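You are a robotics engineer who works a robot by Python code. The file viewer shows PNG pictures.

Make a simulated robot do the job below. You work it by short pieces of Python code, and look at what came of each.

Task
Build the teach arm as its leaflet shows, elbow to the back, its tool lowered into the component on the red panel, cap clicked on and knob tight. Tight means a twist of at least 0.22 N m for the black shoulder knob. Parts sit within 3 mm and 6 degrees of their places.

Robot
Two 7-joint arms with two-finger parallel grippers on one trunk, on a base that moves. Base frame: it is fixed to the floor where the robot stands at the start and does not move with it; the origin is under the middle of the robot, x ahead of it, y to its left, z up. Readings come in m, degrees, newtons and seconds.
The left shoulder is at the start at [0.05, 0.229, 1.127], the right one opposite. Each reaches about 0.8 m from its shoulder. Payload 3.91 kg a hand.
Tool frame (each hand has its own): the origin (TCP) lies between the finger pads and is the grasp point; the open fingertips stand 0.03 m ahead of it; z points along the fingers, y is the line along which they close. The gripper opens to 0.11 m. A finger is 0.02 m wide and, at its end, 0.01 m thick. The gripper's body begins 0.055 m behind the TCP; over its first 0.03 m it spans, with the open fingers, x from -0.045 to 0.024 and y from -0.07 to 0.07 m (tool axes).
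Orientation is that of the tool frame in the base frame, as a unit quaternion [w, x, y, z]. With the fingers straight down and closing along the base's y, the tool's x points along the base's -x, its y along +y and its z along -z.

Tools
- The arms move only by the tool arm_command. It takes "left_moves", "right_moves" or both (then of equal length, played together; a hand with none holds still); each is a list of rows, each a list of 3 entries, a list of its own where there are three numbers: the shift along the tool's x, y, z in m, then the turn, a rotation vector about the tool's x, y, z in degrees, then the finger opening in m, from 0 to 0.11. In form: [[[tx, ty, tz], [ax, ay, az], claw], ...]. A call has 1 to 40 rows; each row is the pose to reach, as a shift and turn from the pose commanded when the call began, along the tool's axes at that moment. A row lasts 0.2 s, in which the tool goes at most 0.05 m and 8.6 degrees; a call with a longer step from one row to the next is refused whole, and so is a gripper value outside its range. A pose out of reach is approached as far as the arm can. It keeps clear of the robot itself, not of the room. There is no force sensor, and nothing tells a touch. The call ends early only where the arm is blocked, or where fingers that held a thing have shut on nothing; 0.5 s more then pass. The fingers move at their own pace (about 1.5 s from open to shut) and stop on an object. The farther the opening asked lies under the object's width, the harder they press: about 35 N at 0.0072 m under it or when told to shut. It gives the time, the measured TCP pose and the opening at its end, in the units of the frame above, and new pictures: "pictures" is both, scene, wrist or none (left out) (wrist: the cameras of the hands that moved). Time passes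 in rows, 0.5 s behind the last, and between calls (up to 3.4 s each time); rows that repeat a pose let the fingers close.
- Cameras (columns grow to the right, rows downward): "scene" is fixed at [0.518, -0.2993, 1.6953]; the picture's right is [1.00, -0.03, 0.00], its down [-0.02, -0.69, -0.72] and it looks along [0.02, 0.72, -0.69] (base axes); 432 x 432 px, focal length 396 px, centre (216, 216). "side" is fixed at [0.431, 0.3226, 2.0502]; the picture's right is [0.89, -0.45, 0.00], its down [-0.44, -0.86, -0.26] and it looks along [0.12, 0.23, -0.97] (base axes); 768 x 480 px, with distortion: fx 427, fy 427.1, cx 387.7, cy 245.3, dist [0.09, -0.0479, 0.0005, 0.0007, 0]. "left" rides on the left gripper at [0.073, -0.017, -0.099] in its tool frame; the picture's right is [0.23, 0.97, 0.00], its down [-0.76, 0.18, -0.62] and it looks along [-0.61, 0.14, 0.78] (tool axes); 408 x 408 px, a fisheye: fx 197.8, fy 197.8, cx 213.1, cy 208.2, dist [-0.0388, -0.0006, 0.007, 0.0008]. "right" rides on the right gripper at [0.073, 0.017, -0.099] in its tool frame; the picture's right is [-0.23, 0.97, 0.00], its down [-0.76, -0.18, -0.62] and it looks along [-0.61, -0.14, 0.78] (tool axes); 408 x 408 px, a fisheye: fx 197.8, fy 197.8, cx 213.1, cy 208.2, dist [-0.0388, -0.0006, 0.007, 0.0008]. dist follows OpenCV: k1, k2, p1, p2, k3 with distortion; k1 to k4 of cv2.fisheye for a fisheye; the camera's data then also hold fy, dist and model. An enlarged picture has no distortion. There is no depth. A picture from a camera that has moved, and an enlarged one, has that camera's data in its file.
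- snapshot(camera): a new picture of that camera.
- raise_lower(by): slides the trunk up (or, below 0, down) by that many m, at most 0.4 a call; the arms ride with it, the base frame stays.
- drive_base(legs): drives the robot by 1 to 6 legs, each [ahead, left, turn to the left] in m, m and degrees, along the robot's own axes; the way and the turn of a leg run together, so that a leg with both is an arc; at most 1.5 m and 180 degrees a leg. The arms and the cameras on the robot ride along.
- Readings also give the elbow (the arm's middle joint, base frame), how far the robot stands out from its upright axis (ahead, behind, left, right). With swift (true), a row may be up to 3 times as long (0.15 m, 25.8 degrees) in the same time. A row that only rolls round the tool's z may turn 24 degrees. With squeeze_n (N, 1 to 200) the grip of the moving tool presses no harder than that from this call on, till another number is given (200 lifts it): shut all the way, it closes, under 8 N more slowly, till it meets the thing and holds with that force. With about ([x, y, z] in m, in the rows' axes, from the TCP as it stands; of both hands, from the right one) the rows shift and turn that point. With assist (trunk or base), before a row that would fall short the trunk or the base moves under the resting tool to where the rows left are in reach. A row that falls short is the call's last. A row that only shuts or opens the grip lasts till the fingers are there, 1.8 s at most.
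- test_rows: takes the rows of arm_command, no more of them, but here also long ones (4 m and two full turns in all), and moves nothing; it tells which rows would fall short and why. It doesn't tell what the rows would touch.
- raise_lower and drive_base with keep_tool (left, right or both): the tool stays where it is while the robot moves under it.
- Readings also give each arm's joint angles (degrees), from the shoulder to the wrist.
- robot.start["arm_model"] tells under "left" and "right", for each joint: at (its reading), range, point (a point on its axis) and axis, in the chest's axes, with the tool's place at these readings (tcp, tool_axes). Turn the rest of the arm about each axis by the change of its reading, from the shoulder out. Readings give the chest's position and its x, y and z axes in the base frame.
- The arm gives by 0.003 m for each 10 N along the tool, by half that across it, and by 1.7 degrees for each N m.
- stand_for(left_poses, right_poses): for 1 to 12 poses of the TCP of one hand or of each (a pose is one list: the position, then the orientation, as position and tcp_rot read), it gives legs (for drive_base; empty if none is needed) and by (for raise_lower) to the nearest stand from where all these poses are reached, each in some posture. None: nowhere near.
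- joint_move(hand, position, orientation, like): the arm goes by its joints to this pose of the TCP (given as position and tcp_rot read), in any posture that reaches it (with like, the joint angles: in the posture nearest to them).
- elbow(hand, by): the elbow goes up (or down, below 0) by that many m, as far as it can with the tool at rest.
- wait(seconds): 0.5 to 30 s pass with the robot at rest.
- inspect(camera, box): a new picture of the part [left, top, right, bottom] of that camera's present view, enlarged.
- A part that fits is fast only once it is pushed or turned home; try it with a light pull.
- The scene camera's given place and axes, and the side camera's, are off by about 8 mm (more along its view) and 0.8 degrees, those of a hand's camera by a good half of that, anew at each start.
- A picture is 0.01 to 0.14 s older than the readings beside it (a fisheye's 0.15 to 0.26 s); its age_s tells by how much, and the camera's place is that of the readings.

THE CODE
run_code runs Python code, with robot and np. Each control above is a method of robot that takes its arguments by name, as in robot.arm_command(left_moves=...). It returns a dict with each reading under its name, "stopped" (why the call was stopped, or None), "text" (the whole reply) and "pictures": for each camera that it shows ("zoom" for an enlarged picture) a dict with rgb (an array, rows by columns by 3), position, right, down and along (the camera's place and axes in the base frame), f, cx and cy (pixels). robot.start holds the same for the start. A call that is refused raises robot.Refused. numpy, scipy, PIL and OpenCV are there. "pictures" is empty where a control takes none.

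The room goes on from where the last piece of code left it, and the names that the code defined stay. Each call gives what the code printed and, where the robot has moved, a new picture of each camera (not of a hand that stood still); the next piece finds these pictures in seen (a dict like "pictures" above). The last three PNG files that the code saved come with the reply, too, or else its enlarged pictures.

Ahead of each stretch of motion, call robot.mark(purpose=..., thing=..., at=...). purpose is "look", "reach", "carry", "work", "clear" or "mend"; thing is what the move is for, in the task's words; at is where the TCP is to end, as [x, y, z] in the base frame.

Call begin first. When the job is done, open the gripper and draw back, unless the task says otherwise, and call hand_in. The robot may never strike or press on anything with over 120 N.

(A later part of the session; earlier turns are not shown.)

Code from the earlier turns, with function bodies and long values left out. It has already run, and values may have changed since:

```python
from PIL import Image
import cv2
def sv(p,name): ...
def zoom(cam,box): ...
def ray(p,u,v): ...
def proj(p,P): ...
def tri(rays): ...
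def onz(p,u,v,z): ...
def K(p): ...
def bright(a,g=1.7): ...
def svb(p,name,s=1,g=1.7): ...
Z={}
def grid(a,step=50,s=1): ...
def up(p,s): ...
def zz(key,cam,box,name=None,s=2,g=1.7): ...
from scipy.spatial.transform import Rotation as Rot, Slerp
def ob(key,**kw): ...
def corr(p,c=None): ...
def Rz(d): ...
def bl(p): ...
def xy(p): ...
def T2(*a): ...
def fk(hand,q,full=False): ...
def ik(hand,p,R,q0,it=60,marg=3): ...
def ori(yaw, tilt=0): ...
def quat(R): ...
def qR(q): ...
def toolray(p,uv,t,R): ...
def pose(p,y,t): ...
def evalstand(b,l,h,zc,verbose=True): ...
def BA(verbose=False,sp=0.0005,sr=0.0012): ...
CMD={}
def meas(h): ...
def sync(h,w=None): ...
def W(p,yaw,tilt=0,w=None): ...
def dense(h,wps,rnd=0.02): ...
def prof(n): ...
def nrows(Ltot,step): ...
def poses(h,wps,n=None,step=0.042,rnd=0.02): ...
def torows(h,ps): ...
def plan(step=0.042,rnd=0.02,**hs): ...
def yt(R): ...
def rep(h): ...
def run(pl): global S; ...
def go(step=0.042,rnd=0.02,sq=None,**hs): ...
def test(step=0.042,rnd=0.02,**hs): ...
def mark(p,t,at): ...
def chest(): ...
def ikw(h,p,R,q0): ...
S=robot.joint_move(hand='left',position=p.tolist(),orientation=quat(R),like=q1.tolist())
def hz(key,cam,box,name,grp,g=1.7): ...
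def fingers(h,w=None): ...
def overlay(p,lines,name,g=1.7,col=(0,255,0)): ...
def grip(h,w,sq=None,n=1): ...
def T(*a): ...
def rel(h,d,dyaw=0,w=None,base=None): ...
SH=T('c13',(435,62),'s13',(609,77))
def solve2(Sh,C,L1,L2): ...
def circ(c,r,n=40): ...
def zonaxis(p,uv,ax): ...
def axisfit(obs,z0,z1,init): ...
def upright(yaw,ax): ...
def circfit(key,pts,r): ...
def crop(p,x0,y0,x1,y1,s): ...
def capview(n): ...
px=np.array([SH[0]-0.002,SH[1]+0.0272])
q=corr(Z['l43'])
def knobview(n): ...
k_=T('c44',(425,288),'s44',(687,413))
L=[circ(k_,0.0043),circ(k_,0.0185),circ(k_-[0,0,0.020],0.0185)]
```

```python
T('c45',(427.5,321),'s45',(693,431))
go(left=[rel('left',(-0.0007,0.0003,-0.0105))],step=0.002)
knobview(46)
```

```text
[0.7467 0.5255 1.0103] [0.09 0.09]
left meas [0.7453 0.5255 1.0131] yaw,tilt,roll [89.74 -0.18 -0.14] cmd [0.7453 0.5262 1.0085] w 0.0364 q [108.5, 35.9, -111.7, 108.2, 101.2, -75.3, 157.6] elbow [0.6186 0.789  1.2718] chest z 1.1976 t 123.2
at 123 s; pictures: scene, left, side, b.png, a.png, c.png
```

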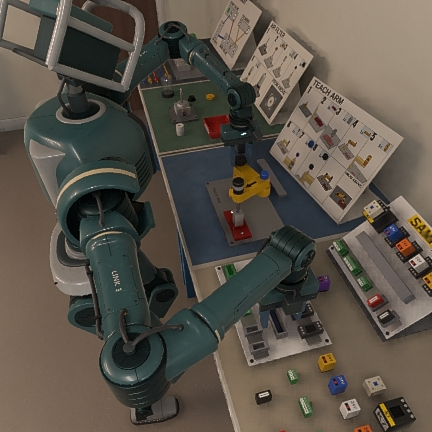

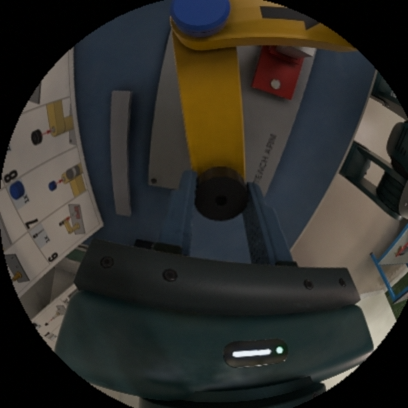

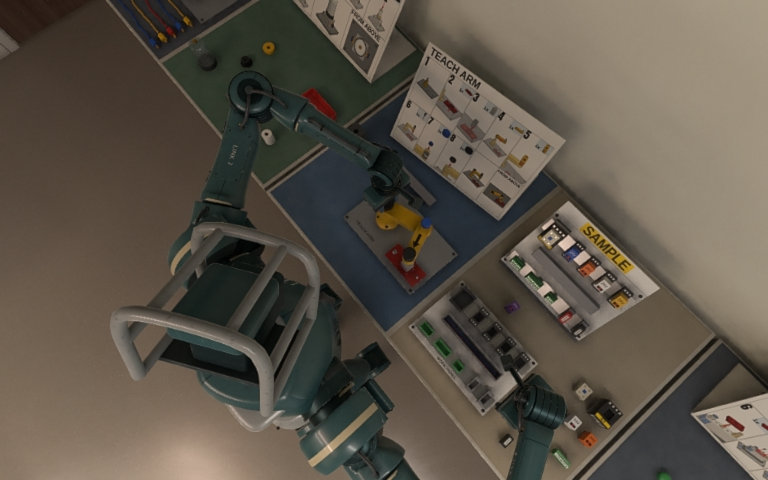

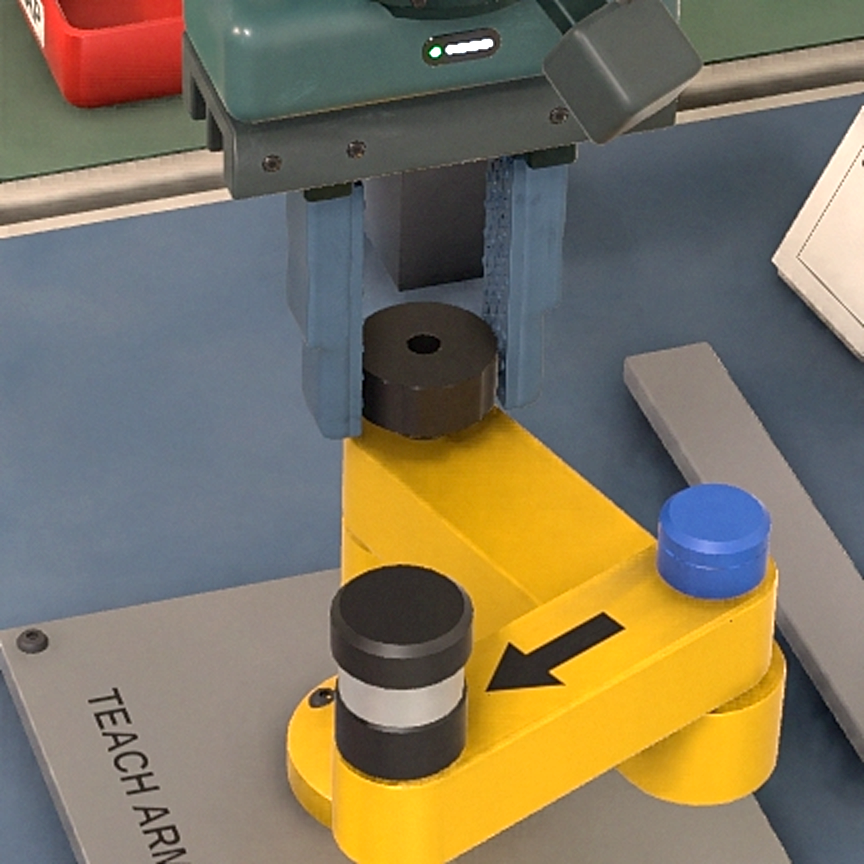

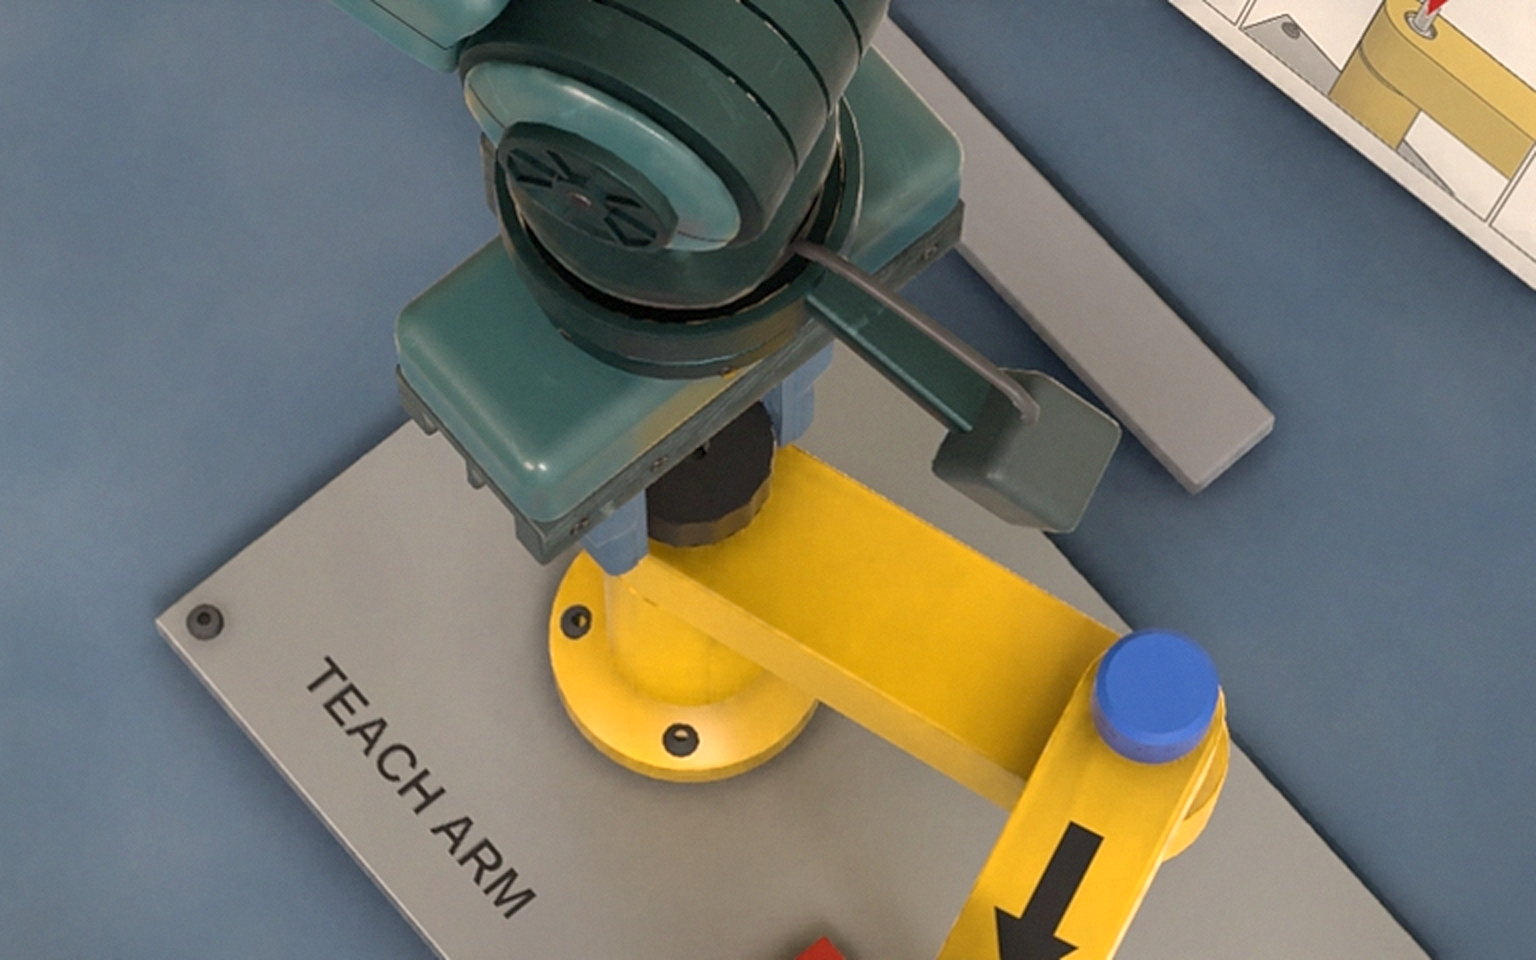

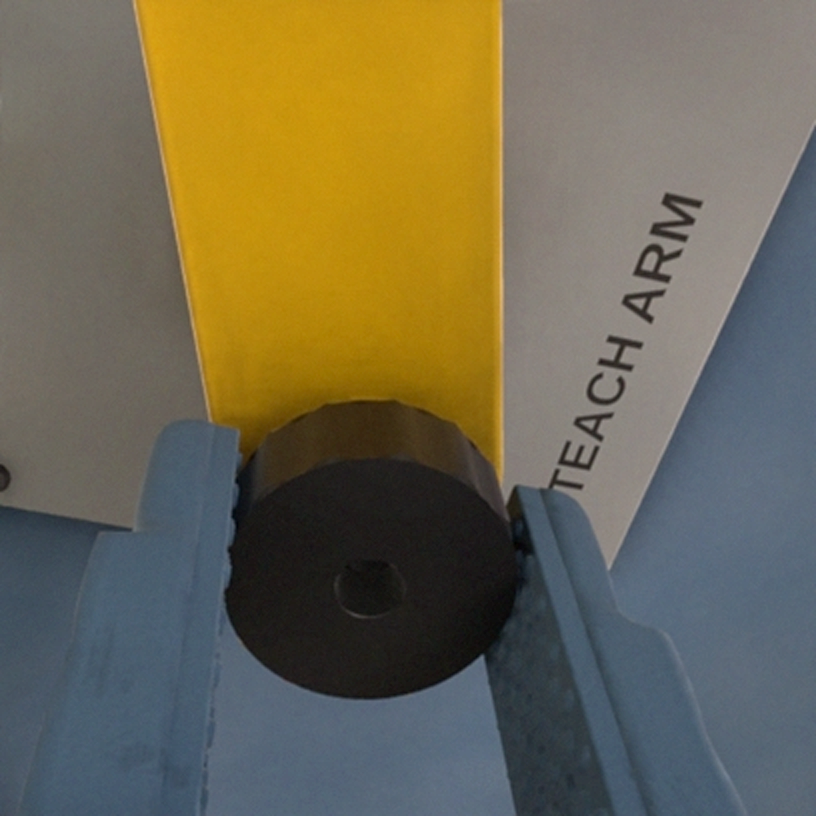

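```python
def turn(deg,dz=0,rate=20,sq=None,w=None):
    p,R,w0=CMD['left'];n=nrows(abs(deg),rate);f=prof(n)[0]
    ps=[(p+np.array([0,0,dz*s]),R@Rot.from_rotvec([0,0,np.radians(deg*s)]).as_matrix(),w0 if w is None else w) for s in f]
    rows=[[(R.T@(q[0]-p)).tolist(),[0,0,float(deg*s)],q[2]] for q,s in zip(ps,f)]
    global S
    S=robot.arm_command(left_moves=rows,**({'squeeze_n':sq} if sq else {}));CMD['left']=list(ps[-1])
    if S['stopped']: print('STOPPED',S['text']);sync('left')
    rep('left');print('cmd yaw',yt(CMD['left'][1]))
print(zonaxis(Z['c46'],(424,344),SH))
mark('work','black shoulder knob, turned clockwise until tight',(SH[0],SH[1],1.009))
turn(170,sq=24)
knobview(47)
```

```text
[0.7461 0.5262 1.0029]
left meas [0.7454 0.5233 1.0114] yaw,tilt,roll [-80.01   0.41  -0.  ] cmd [0.7453 0.5262 1.0085] w 0.0368 q [102.7, 37.2, -104.3, 108.0, 97.9, -80.4, -11.3] elbow [0.619  0.7959 1.2439] chest z 1.1959 t 125.8
cmd yaw [-80.   0.   0.]
at 126 s; pictures: scene, left, side, b.png, a.png, c.png
```

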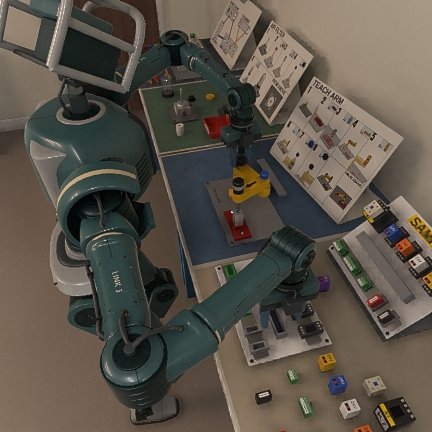

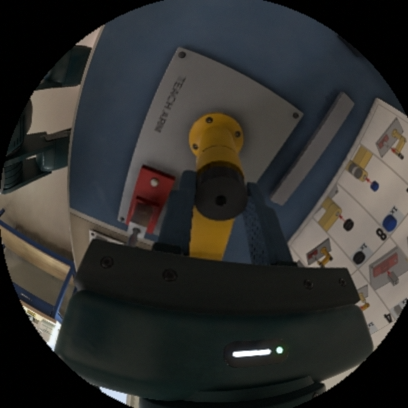

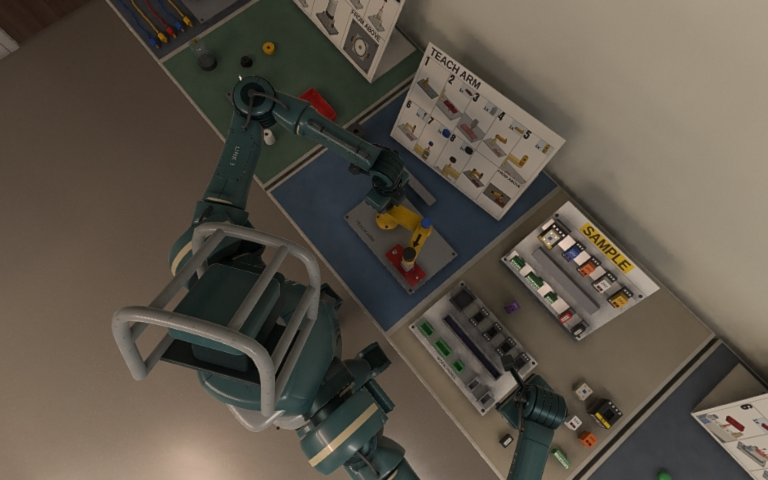

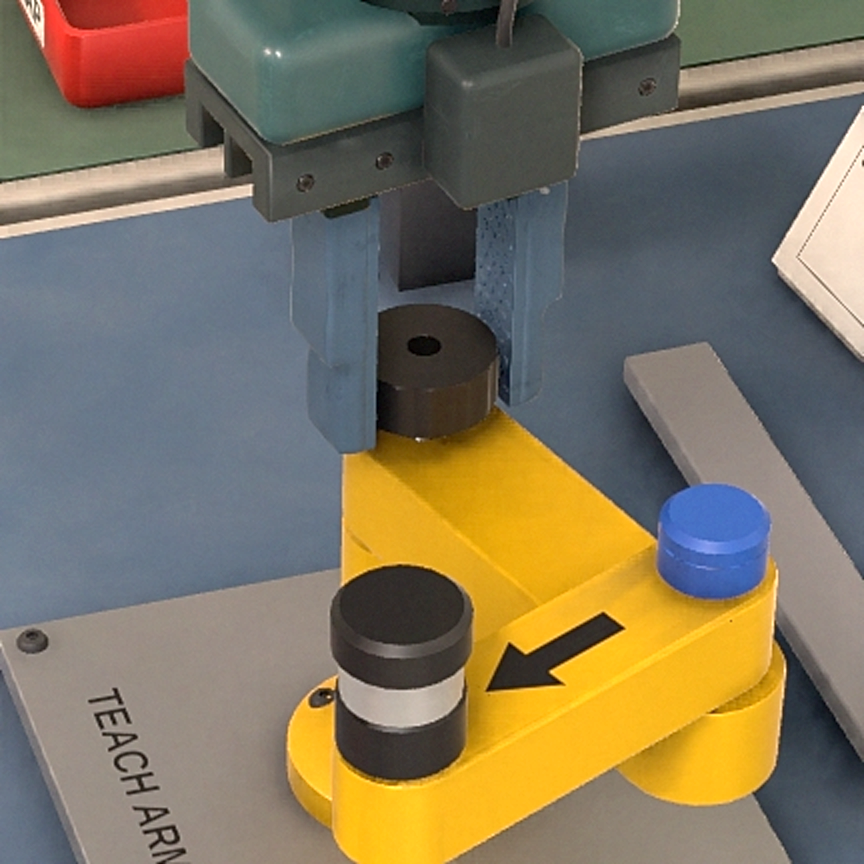

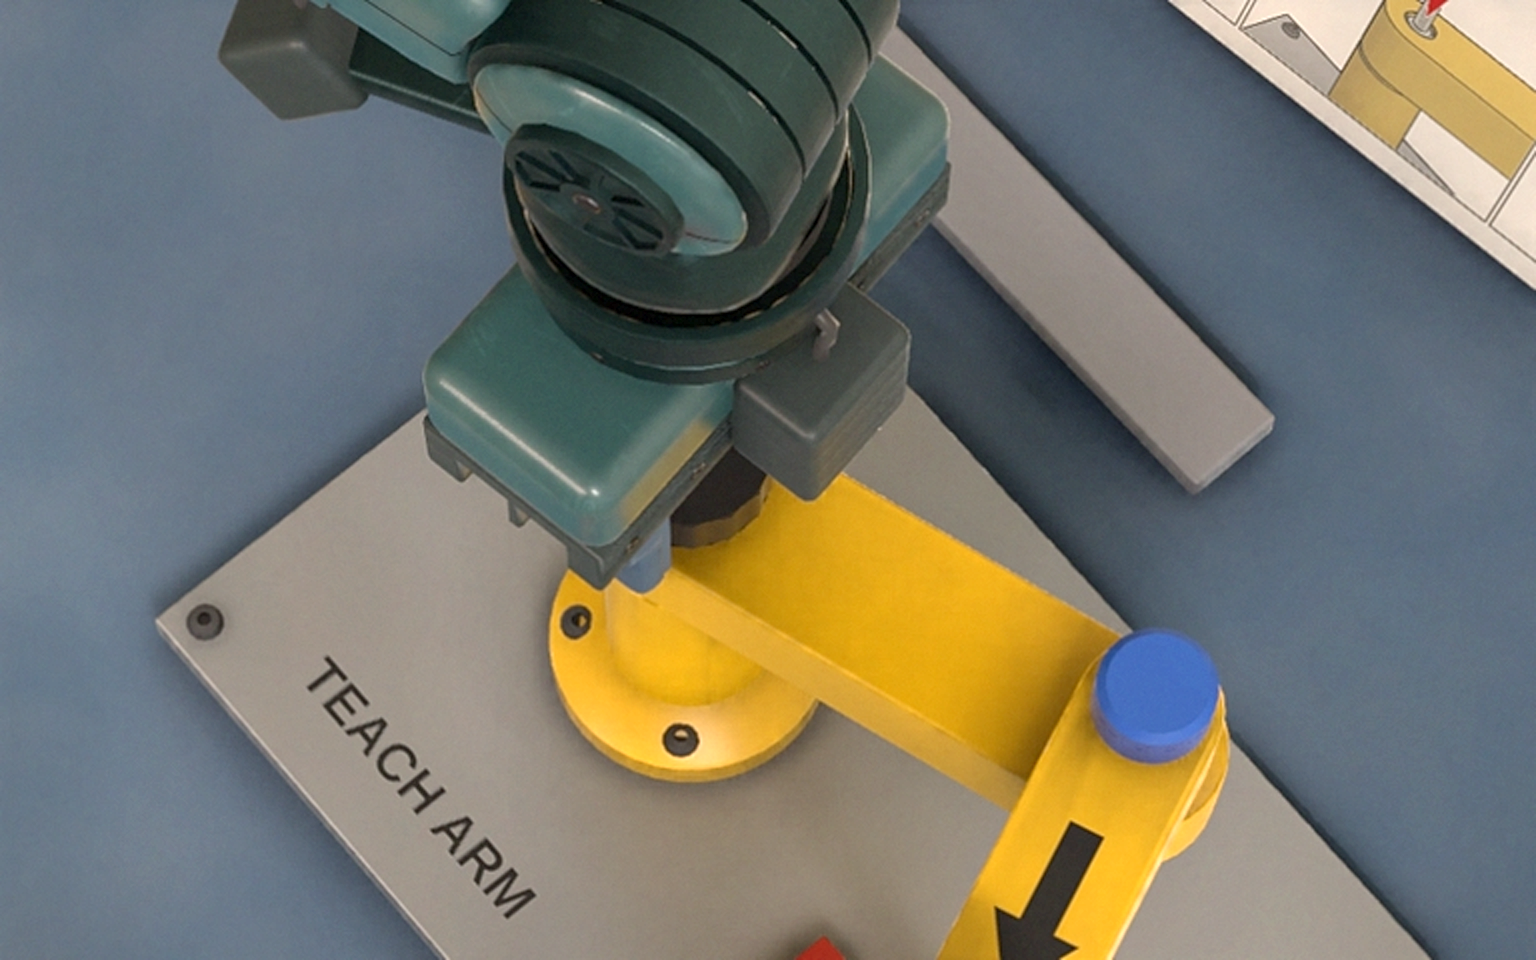

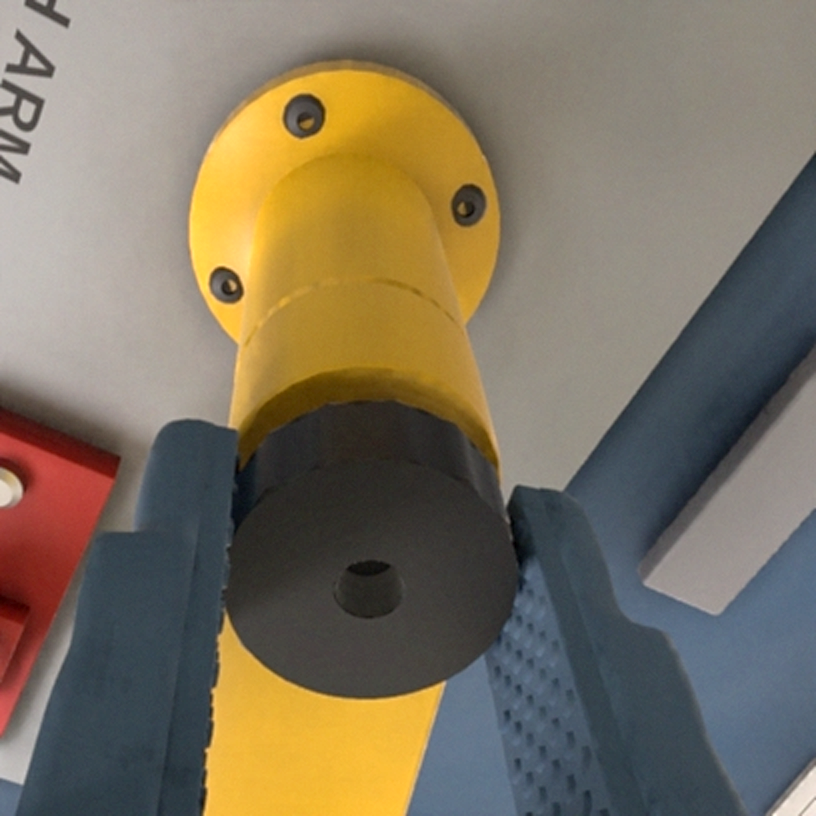

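```python
from scipy.ndimage import map_coordinates
def flute(p,N=None,verbose=False):
    t,R=p['tcp'];q=corr(p);img=p['rgb'][:,:,0].astype(float)-p['rgb'][:,:,2].astype(float)
    an=np.radians(np.arange(-55,40,0.5));rs=np.arange(0.0168,0.0202,0.00003);out=[]
    for a in an:
        P_=np.stack([-0.0003+rs*np.cos(a),0.0003+rs*np.sin(a),np.full_like(rs,0.0084+0.015)],1)@R.T+t
        uv=proj(q,P_);v=map_coordinates(img,[uv[:,1],uv[:,0]],order=1)
        g=np.convolve(np.gradient(v),np.hanning(13),'same');out.append(rs[np.argmax(g)])
    out=np.array(out);out-=np.polyval(np.polyfit(an,out,3),an)
    if N is None:
        amp={n:abs((out*np.exp(1j*n*an)).mean())*2000 for n in range(10,30)};print({k:round(v,3) for k,v in amp.items()});N=max(amp,key=amp.get)
    c=(out*np.exp(1j*N*an)).mean();return N,round(abs(c)*2000,3),round(np.degrees(np.angle(c))/N,2)
def kz(n):
    a=Z['c%d'%n]['rgb'].astype(float).sum(2)[325:375,398:452];m=a<(a.min()+np.median(a))/2
    ys,xs=np.nonzero(m);return np.round([xs.mean()+398,ys.mean()+325],1),zonaxis(Z['c%d'%n],(xs.mean()+398,ys.mean()+325),SH)
turn(150,dz=-0.0003)
knobview(48)
for n in(46,47,48): print(flute(Z['l%d'%n]),kz(n))
```

```text
left meas [0.7456 0.5252 1.012 ] yaw,tilt,roll [130.11   0.07   0.14] cmd [0.7453 0.5262 1.0082] w 0.0364 q [99.1, 37.9, -99.9, 108.0, 95.6, -83.7, -160.9] elbow [0.6188 0.7957 1.231 ] chest z 1.1956 t 128.1
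cmd yaw [130.   0.   0.]
{10: np.float64(0.021), 11: np.float64(0.046), 12: np.float64(0.072), 13: np.float64(0.092), 14: np.float64(0.099), 15: np.float64(0.091), 16: np.float64(0.071), 17: np.float64(0.044), 18: np.float64(0.02), 19: np.float64(0.005), 20: np.float64(0.009), 21: np.float64(0.016), 22: np.float64(0.022), 23: np.float64(0.023), 24: np.float64(0.016), 25: np.float64(0.012), 26: np.float64(0.033), 27: np.float64(0.057), 28: np.float64(0.076), 29: np.float64(0.082)}
(14, np.float64(0.099), np.float64(-4.06)) (array([423.4, 344.1]), array([0.7459, 0.5262, 1.0029]))
{10: np.float64(0.027), 11: np.float64(0.013), 12: np.float64(0.011), 13: np.float64(0.034), 14: np.float64(0.053), 15: np.float64(0.06), 16: np.float64(0.052), 17: np.float64(0.032), 18: np.float64(0.01), 19: np.float64(0.017), 20: np.float64(0.023), 21: np.float64(0.016), 22: np.float64(0.005), 23: np.float64(0.022), 24: np.float64(0.033), 25: np.float64(0.032), 26: np.float64(0.019), 27: np.float64(0.004), 28: np.float64(0.016), 29: np.float64(0.025)}
(15, np.float64(0.06), np.float64(-2.33)) (array([423.6, 345.7]), array([0.746 , 0.5262, 1.0024]))
{10: np.float64(0.01), 11: np.float64(0.046), 12: np.float64(0.08), 13: np.float64(0.1), 14: np.float64(0.099), 15: np.float64(0.079), 16: np.float64(0.047), 17: np.float64(0.016), 18: np.float64(0.01), 19: np.float64(0.017), 20: np.float64(0.014), 21: np.float64(0.004), 22: np.float64(0.006), 23: np.float64(0.012), 24: np.float64(0.017), 25: np.float64(0.025), 26: np.float64(0.04), 27: np.float64(0.055), 28: np.float64(0.064), 29: np.float64(0.061)}
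(13, np.float64(0.1), np.float64(-2.57)) (array([425.4, 348.5]), array([0.7464, 0.5261, 1.0015]))
at 128 s; pictures: scene, left, side, b.png, a.png, c.png
```

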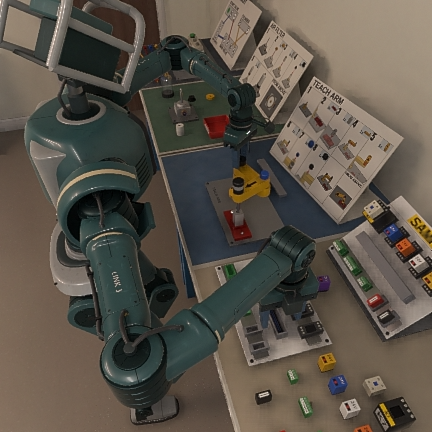

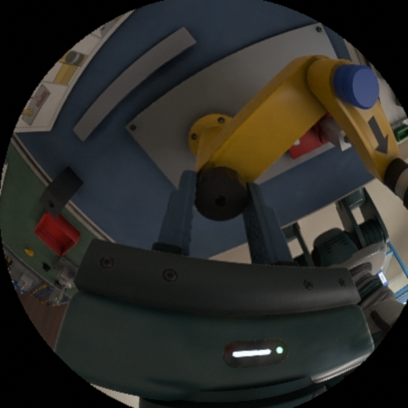

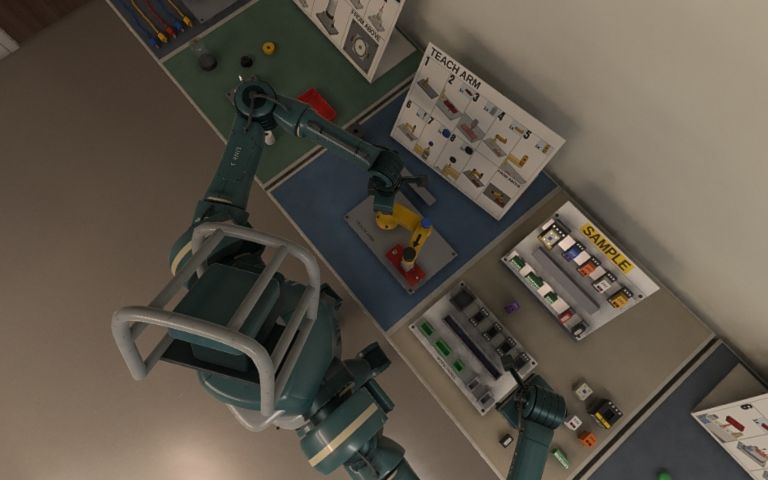

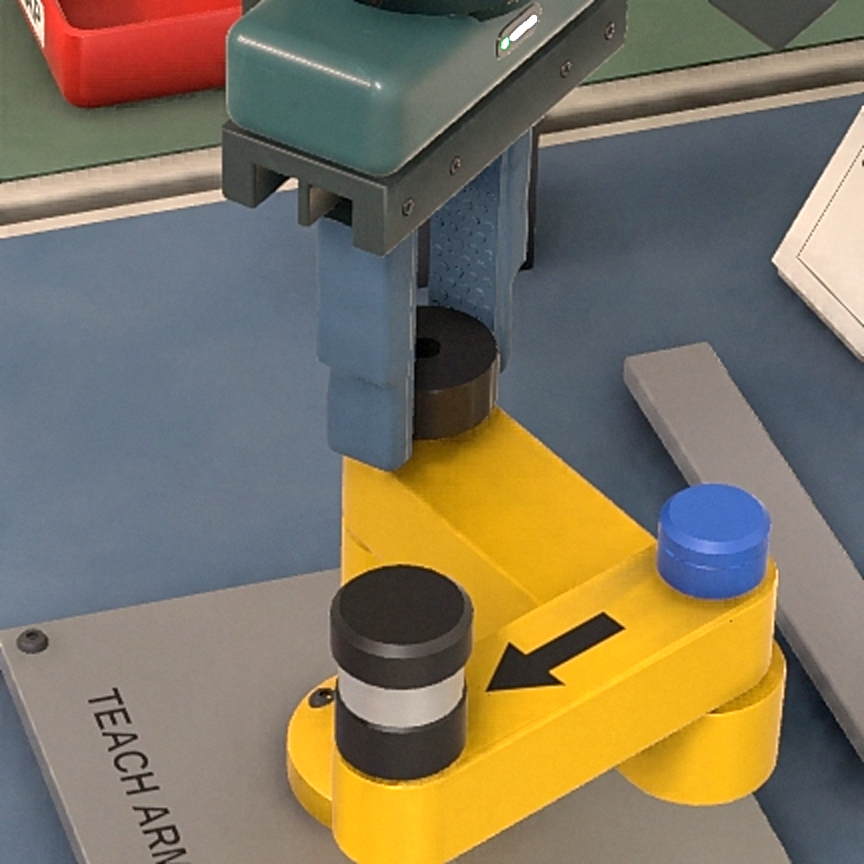

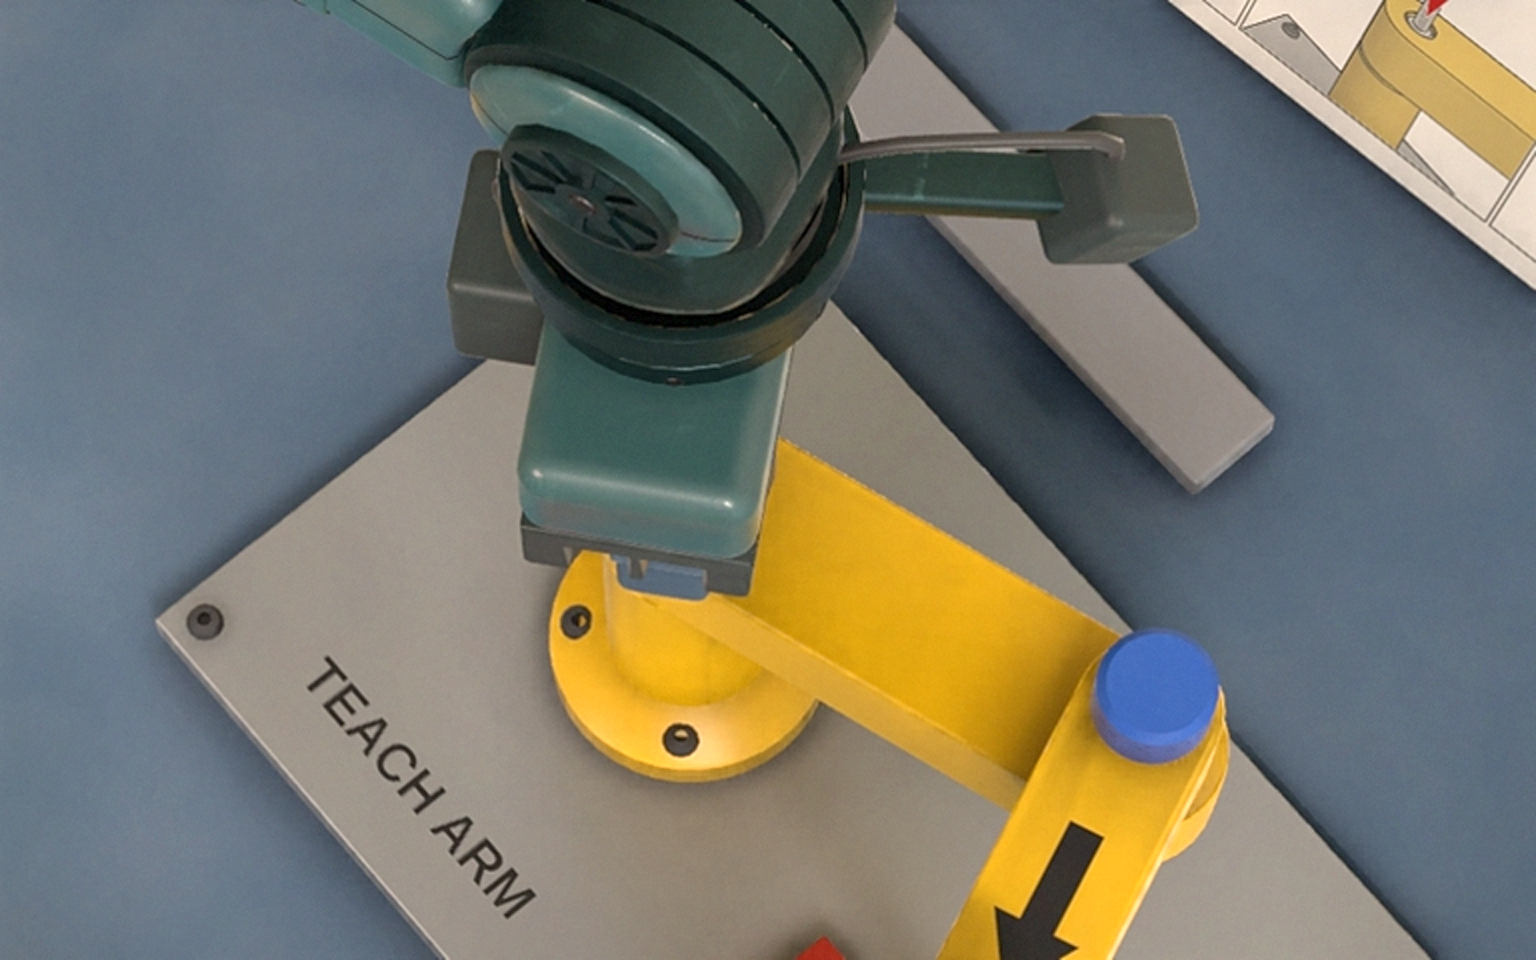

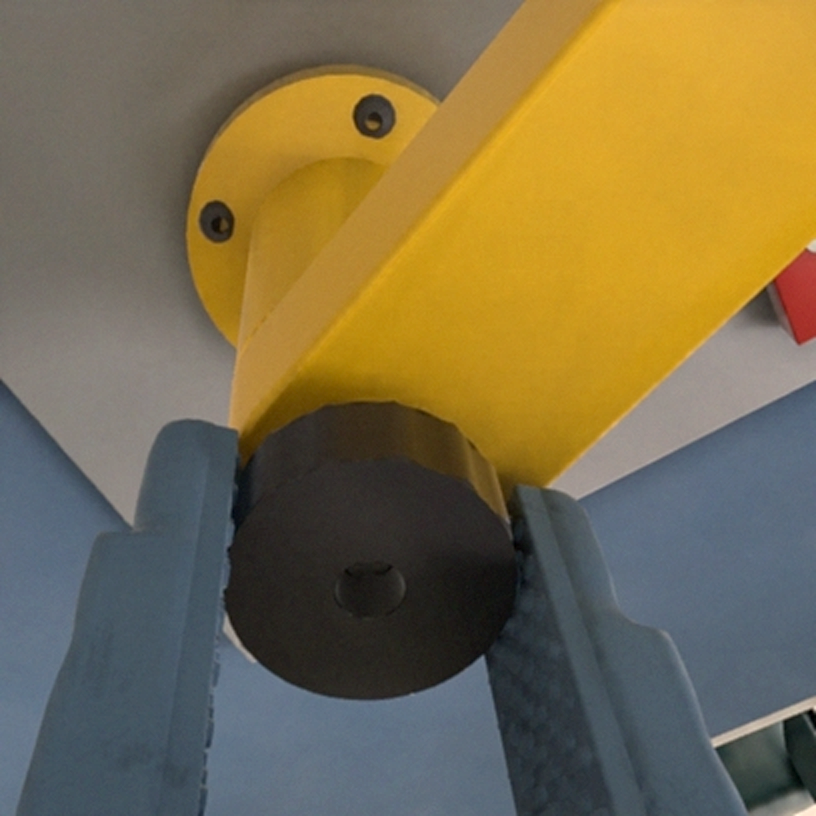

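```python
def regrip(z,back=322):
    p,R,w=CMD['left'];p=xy([0.7456,0.5266,z])
    run({'left':[(p,R,w),(p,R,0.049)]})
    turn(-back,rate=23.5)
    grip('left',0.029,sq=24)
regrip(1.0108)
hz('l49','left',[160,110,290,240],None,'L49');print('after regrip',flute(Z['l49'],14))
turn(172,dz=-0.001)
knobview(50);print(flute(Z['l50'],14),kz(50))
Image.fromarray(np.vstack([cv2.resize(bright(Z[k]['rgb'],2.6)[370:520,210:530],None,fx=3,fy=3,interpolation=cv2.INTER_CUBIC) for k in('l49','l50')])).save('c.png')
```

```text
left meas [0.7449 0.5265 1.0122] yaw,tilt,roll [130.11   0.07   0.14] cmd [0.7456 0.5266 1.0108] w 0.0485 q [99.0, 38.0, -99.8, 108.1, 95.6, -83.8, -161.0] elbow [0.6188 0.7957 1.231 ] chest z 1.1947 t 128.7
left meas [0.7445 0.5284 1.0095] yaw,tilt,roll [92.1   0.16 -0.02] cmd [0.7456 0.5266 1.0108] w 0.0485 q [108.8, 35.9, -112.1, 108.2, 101.3, -75.3, 159.8] elbow [0.6167 0.7897 1.2715] chest z 1.1954 t 132.3
cmd yaw [92.  0.  0.]
left meas [0.7444 0.5282 1.0097] yaw,tilt,roll [91.94  0.16 -0.02] cmd [0.7456 0.5266 1.0108] w 0.0374 q [108.8, 35.9, -112.1, 108.2, 101.3, -75.4, 159.7] elbow [0.6167 0.7897 1.2715] chest z 1.1954 t 133.3
after regrip (14, np.float64(0.239), np.float64(-7.95))
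left meas [0.7469 0.5226 1.0102] yaw,tilt,roll [-80.58   0.83   0.  ] cmd [0.7456 0.5266 1.0098] w 0.0374 q [102.8, 37.2, -105.0, 108.2, 97.8, -79.3, -11.8] elbow [0.6202 0.7956 1.2497] chest z 1.1963 t 136.0
cmd yaw [-80.   0.   0.]
(14, np.float64(0.081), np.float64(6.9)) (array([423.6, 349.6]), array([0.746 , 0.5262, 1.0012]))
at 136 s; pictures: scene, left, side, b.png, a.png, c.png
```

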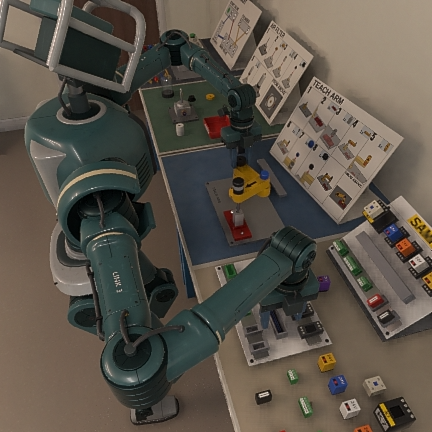

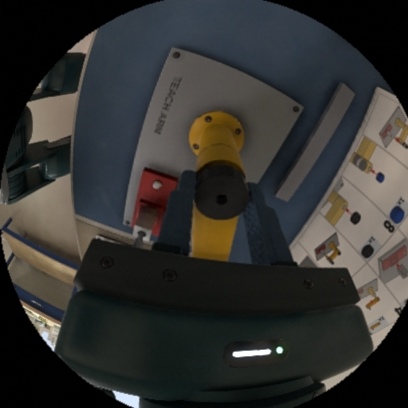

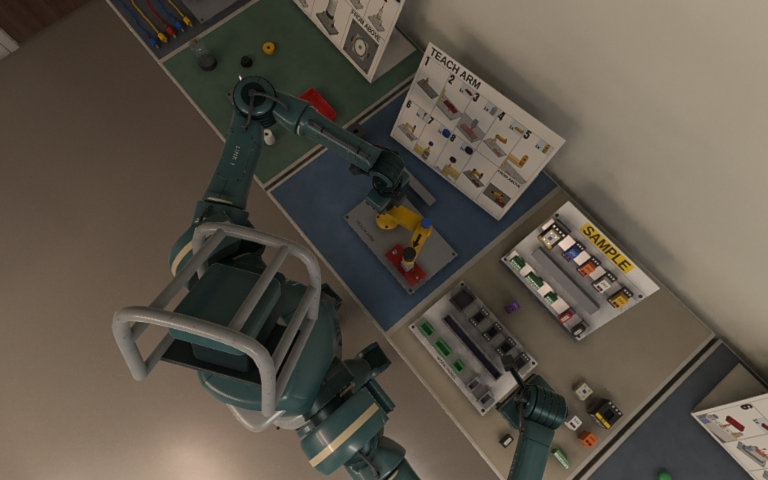

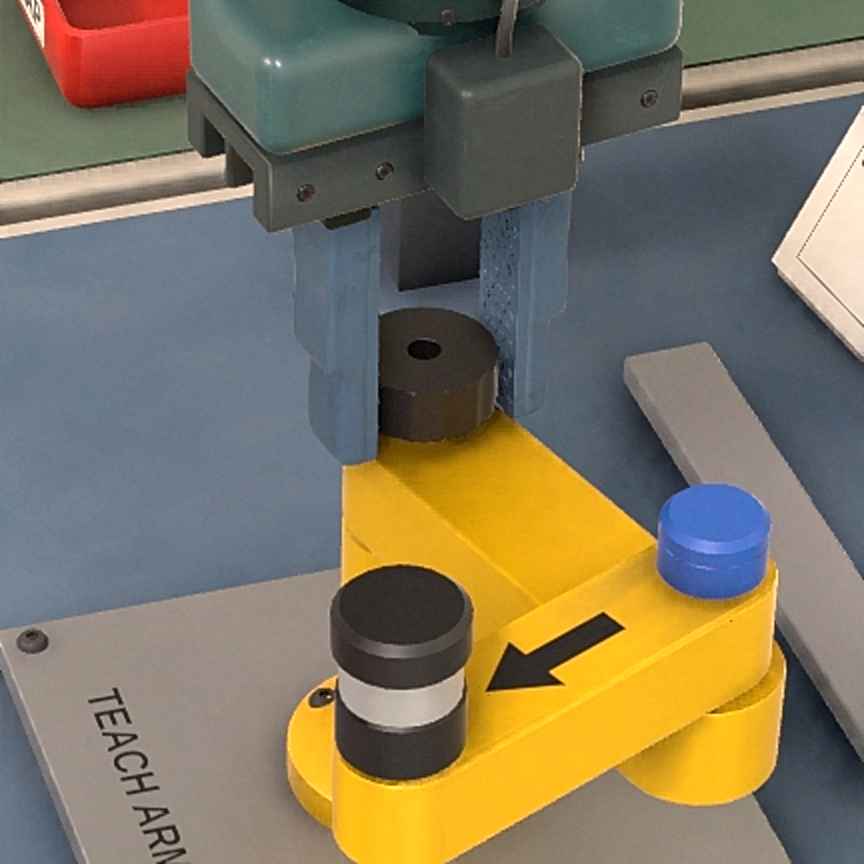

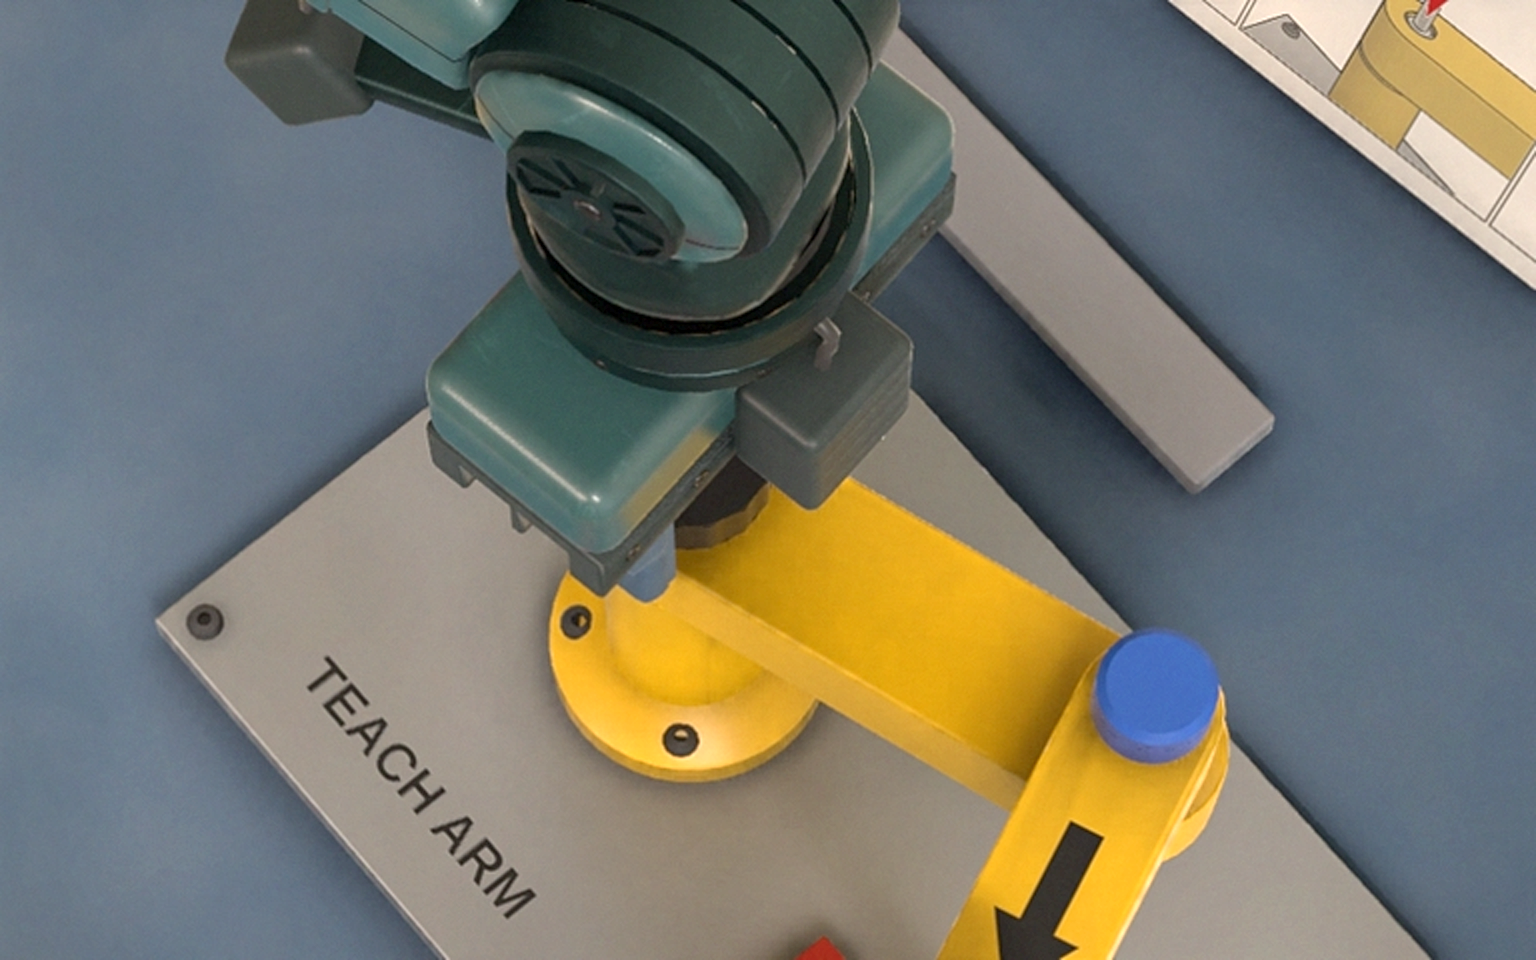

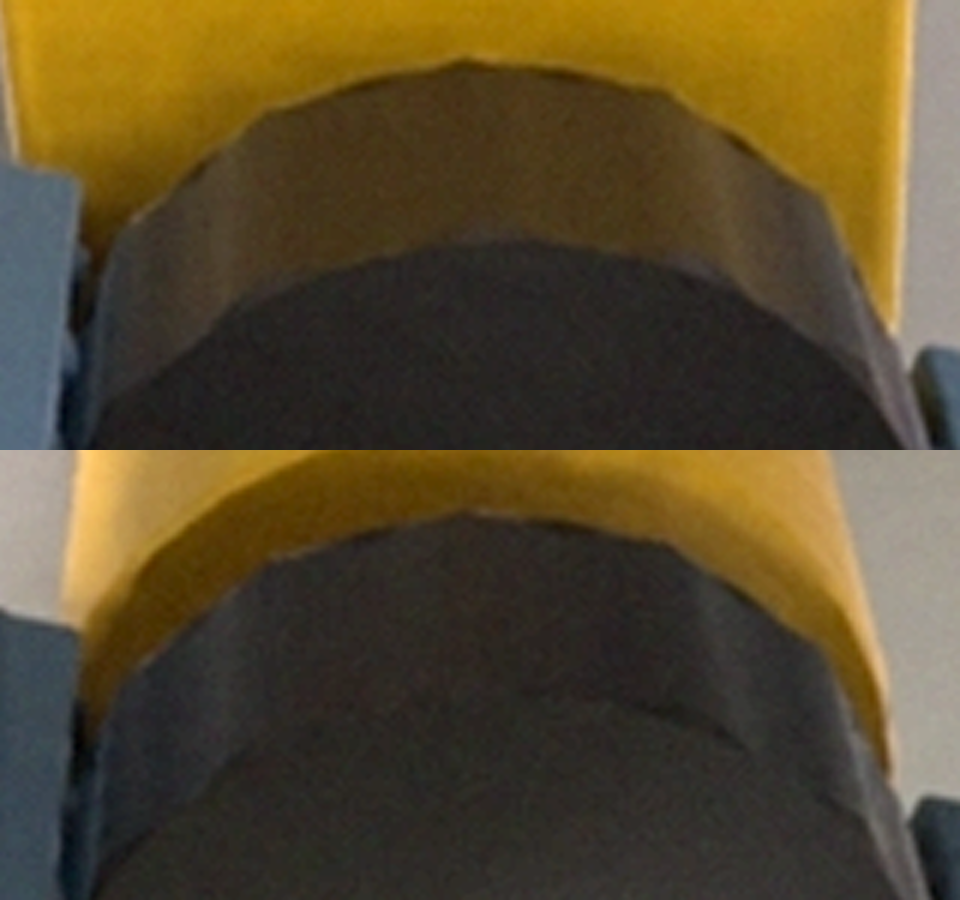

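```python
rep('left')
print(CMD['left'])
```

```text
left meas [0.7469 0.5226 1.0102] yaw,tilt,roll [-80.58   0.83   0.  ] cmd [0.7456 0.5266 1.0098] w 0.0374 q [102.8, 37.2, -105.0, 108.2, 97.8, -79.3, -11.8] elbow [0.6202 0.7956 1.2497] chest z 1.1963 t 136.0
[array([0.606 , 0.6826, 1.0098]), array([[-0.3935,  0.9193,  0.    ],
       [ 0.9193,  0.3935,  0.    ],
       [ 0.    ,  0.    , -1.    ]]), 0.029]
at 136 s; pictures: none, as the robot has not moved
```

```python
mark('work','black shoulder knob',(0.7456,0.5266,1.0093))
turn(145,dz=-0.0005)
knobview(51);print(kz(50),kz(51))
from PIL import Image
a=np.vstack([Z['l50']['rgb'][330:560,170:570],Z['l51']['rgb'][330:560,170:570]]).astype(float)
a=(255*(a/255)**(1/2.4)).astype(np.uint8)
Image.fromarray(a).resize((800,920),Image.BICUBIC).save('d.png')
```

```text
left meas [0.7433 0.5272 1.009 ] yaw,tilt,roll [134.67   0.3    0.21] cmd [0.7456 0.5266 1.0093] w 0.0374 q [98.3, 38.0, -99.5, 108.2, 95.1, -84.1, -156.1] elbow [0.6173 0.7985 1.2306] chest z 1.1962 t 138.3
cmd yaw [135.   0.   0.]
(array([423.6, 349.6]), array([0.746 , 0.5262, 1.0012])) (array([425.3, 350.2]), array([0.7464, 0.5261, 1.001 ]))
at 138 s; pictures: scene, left, side, a.png, c.png, d.png
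```

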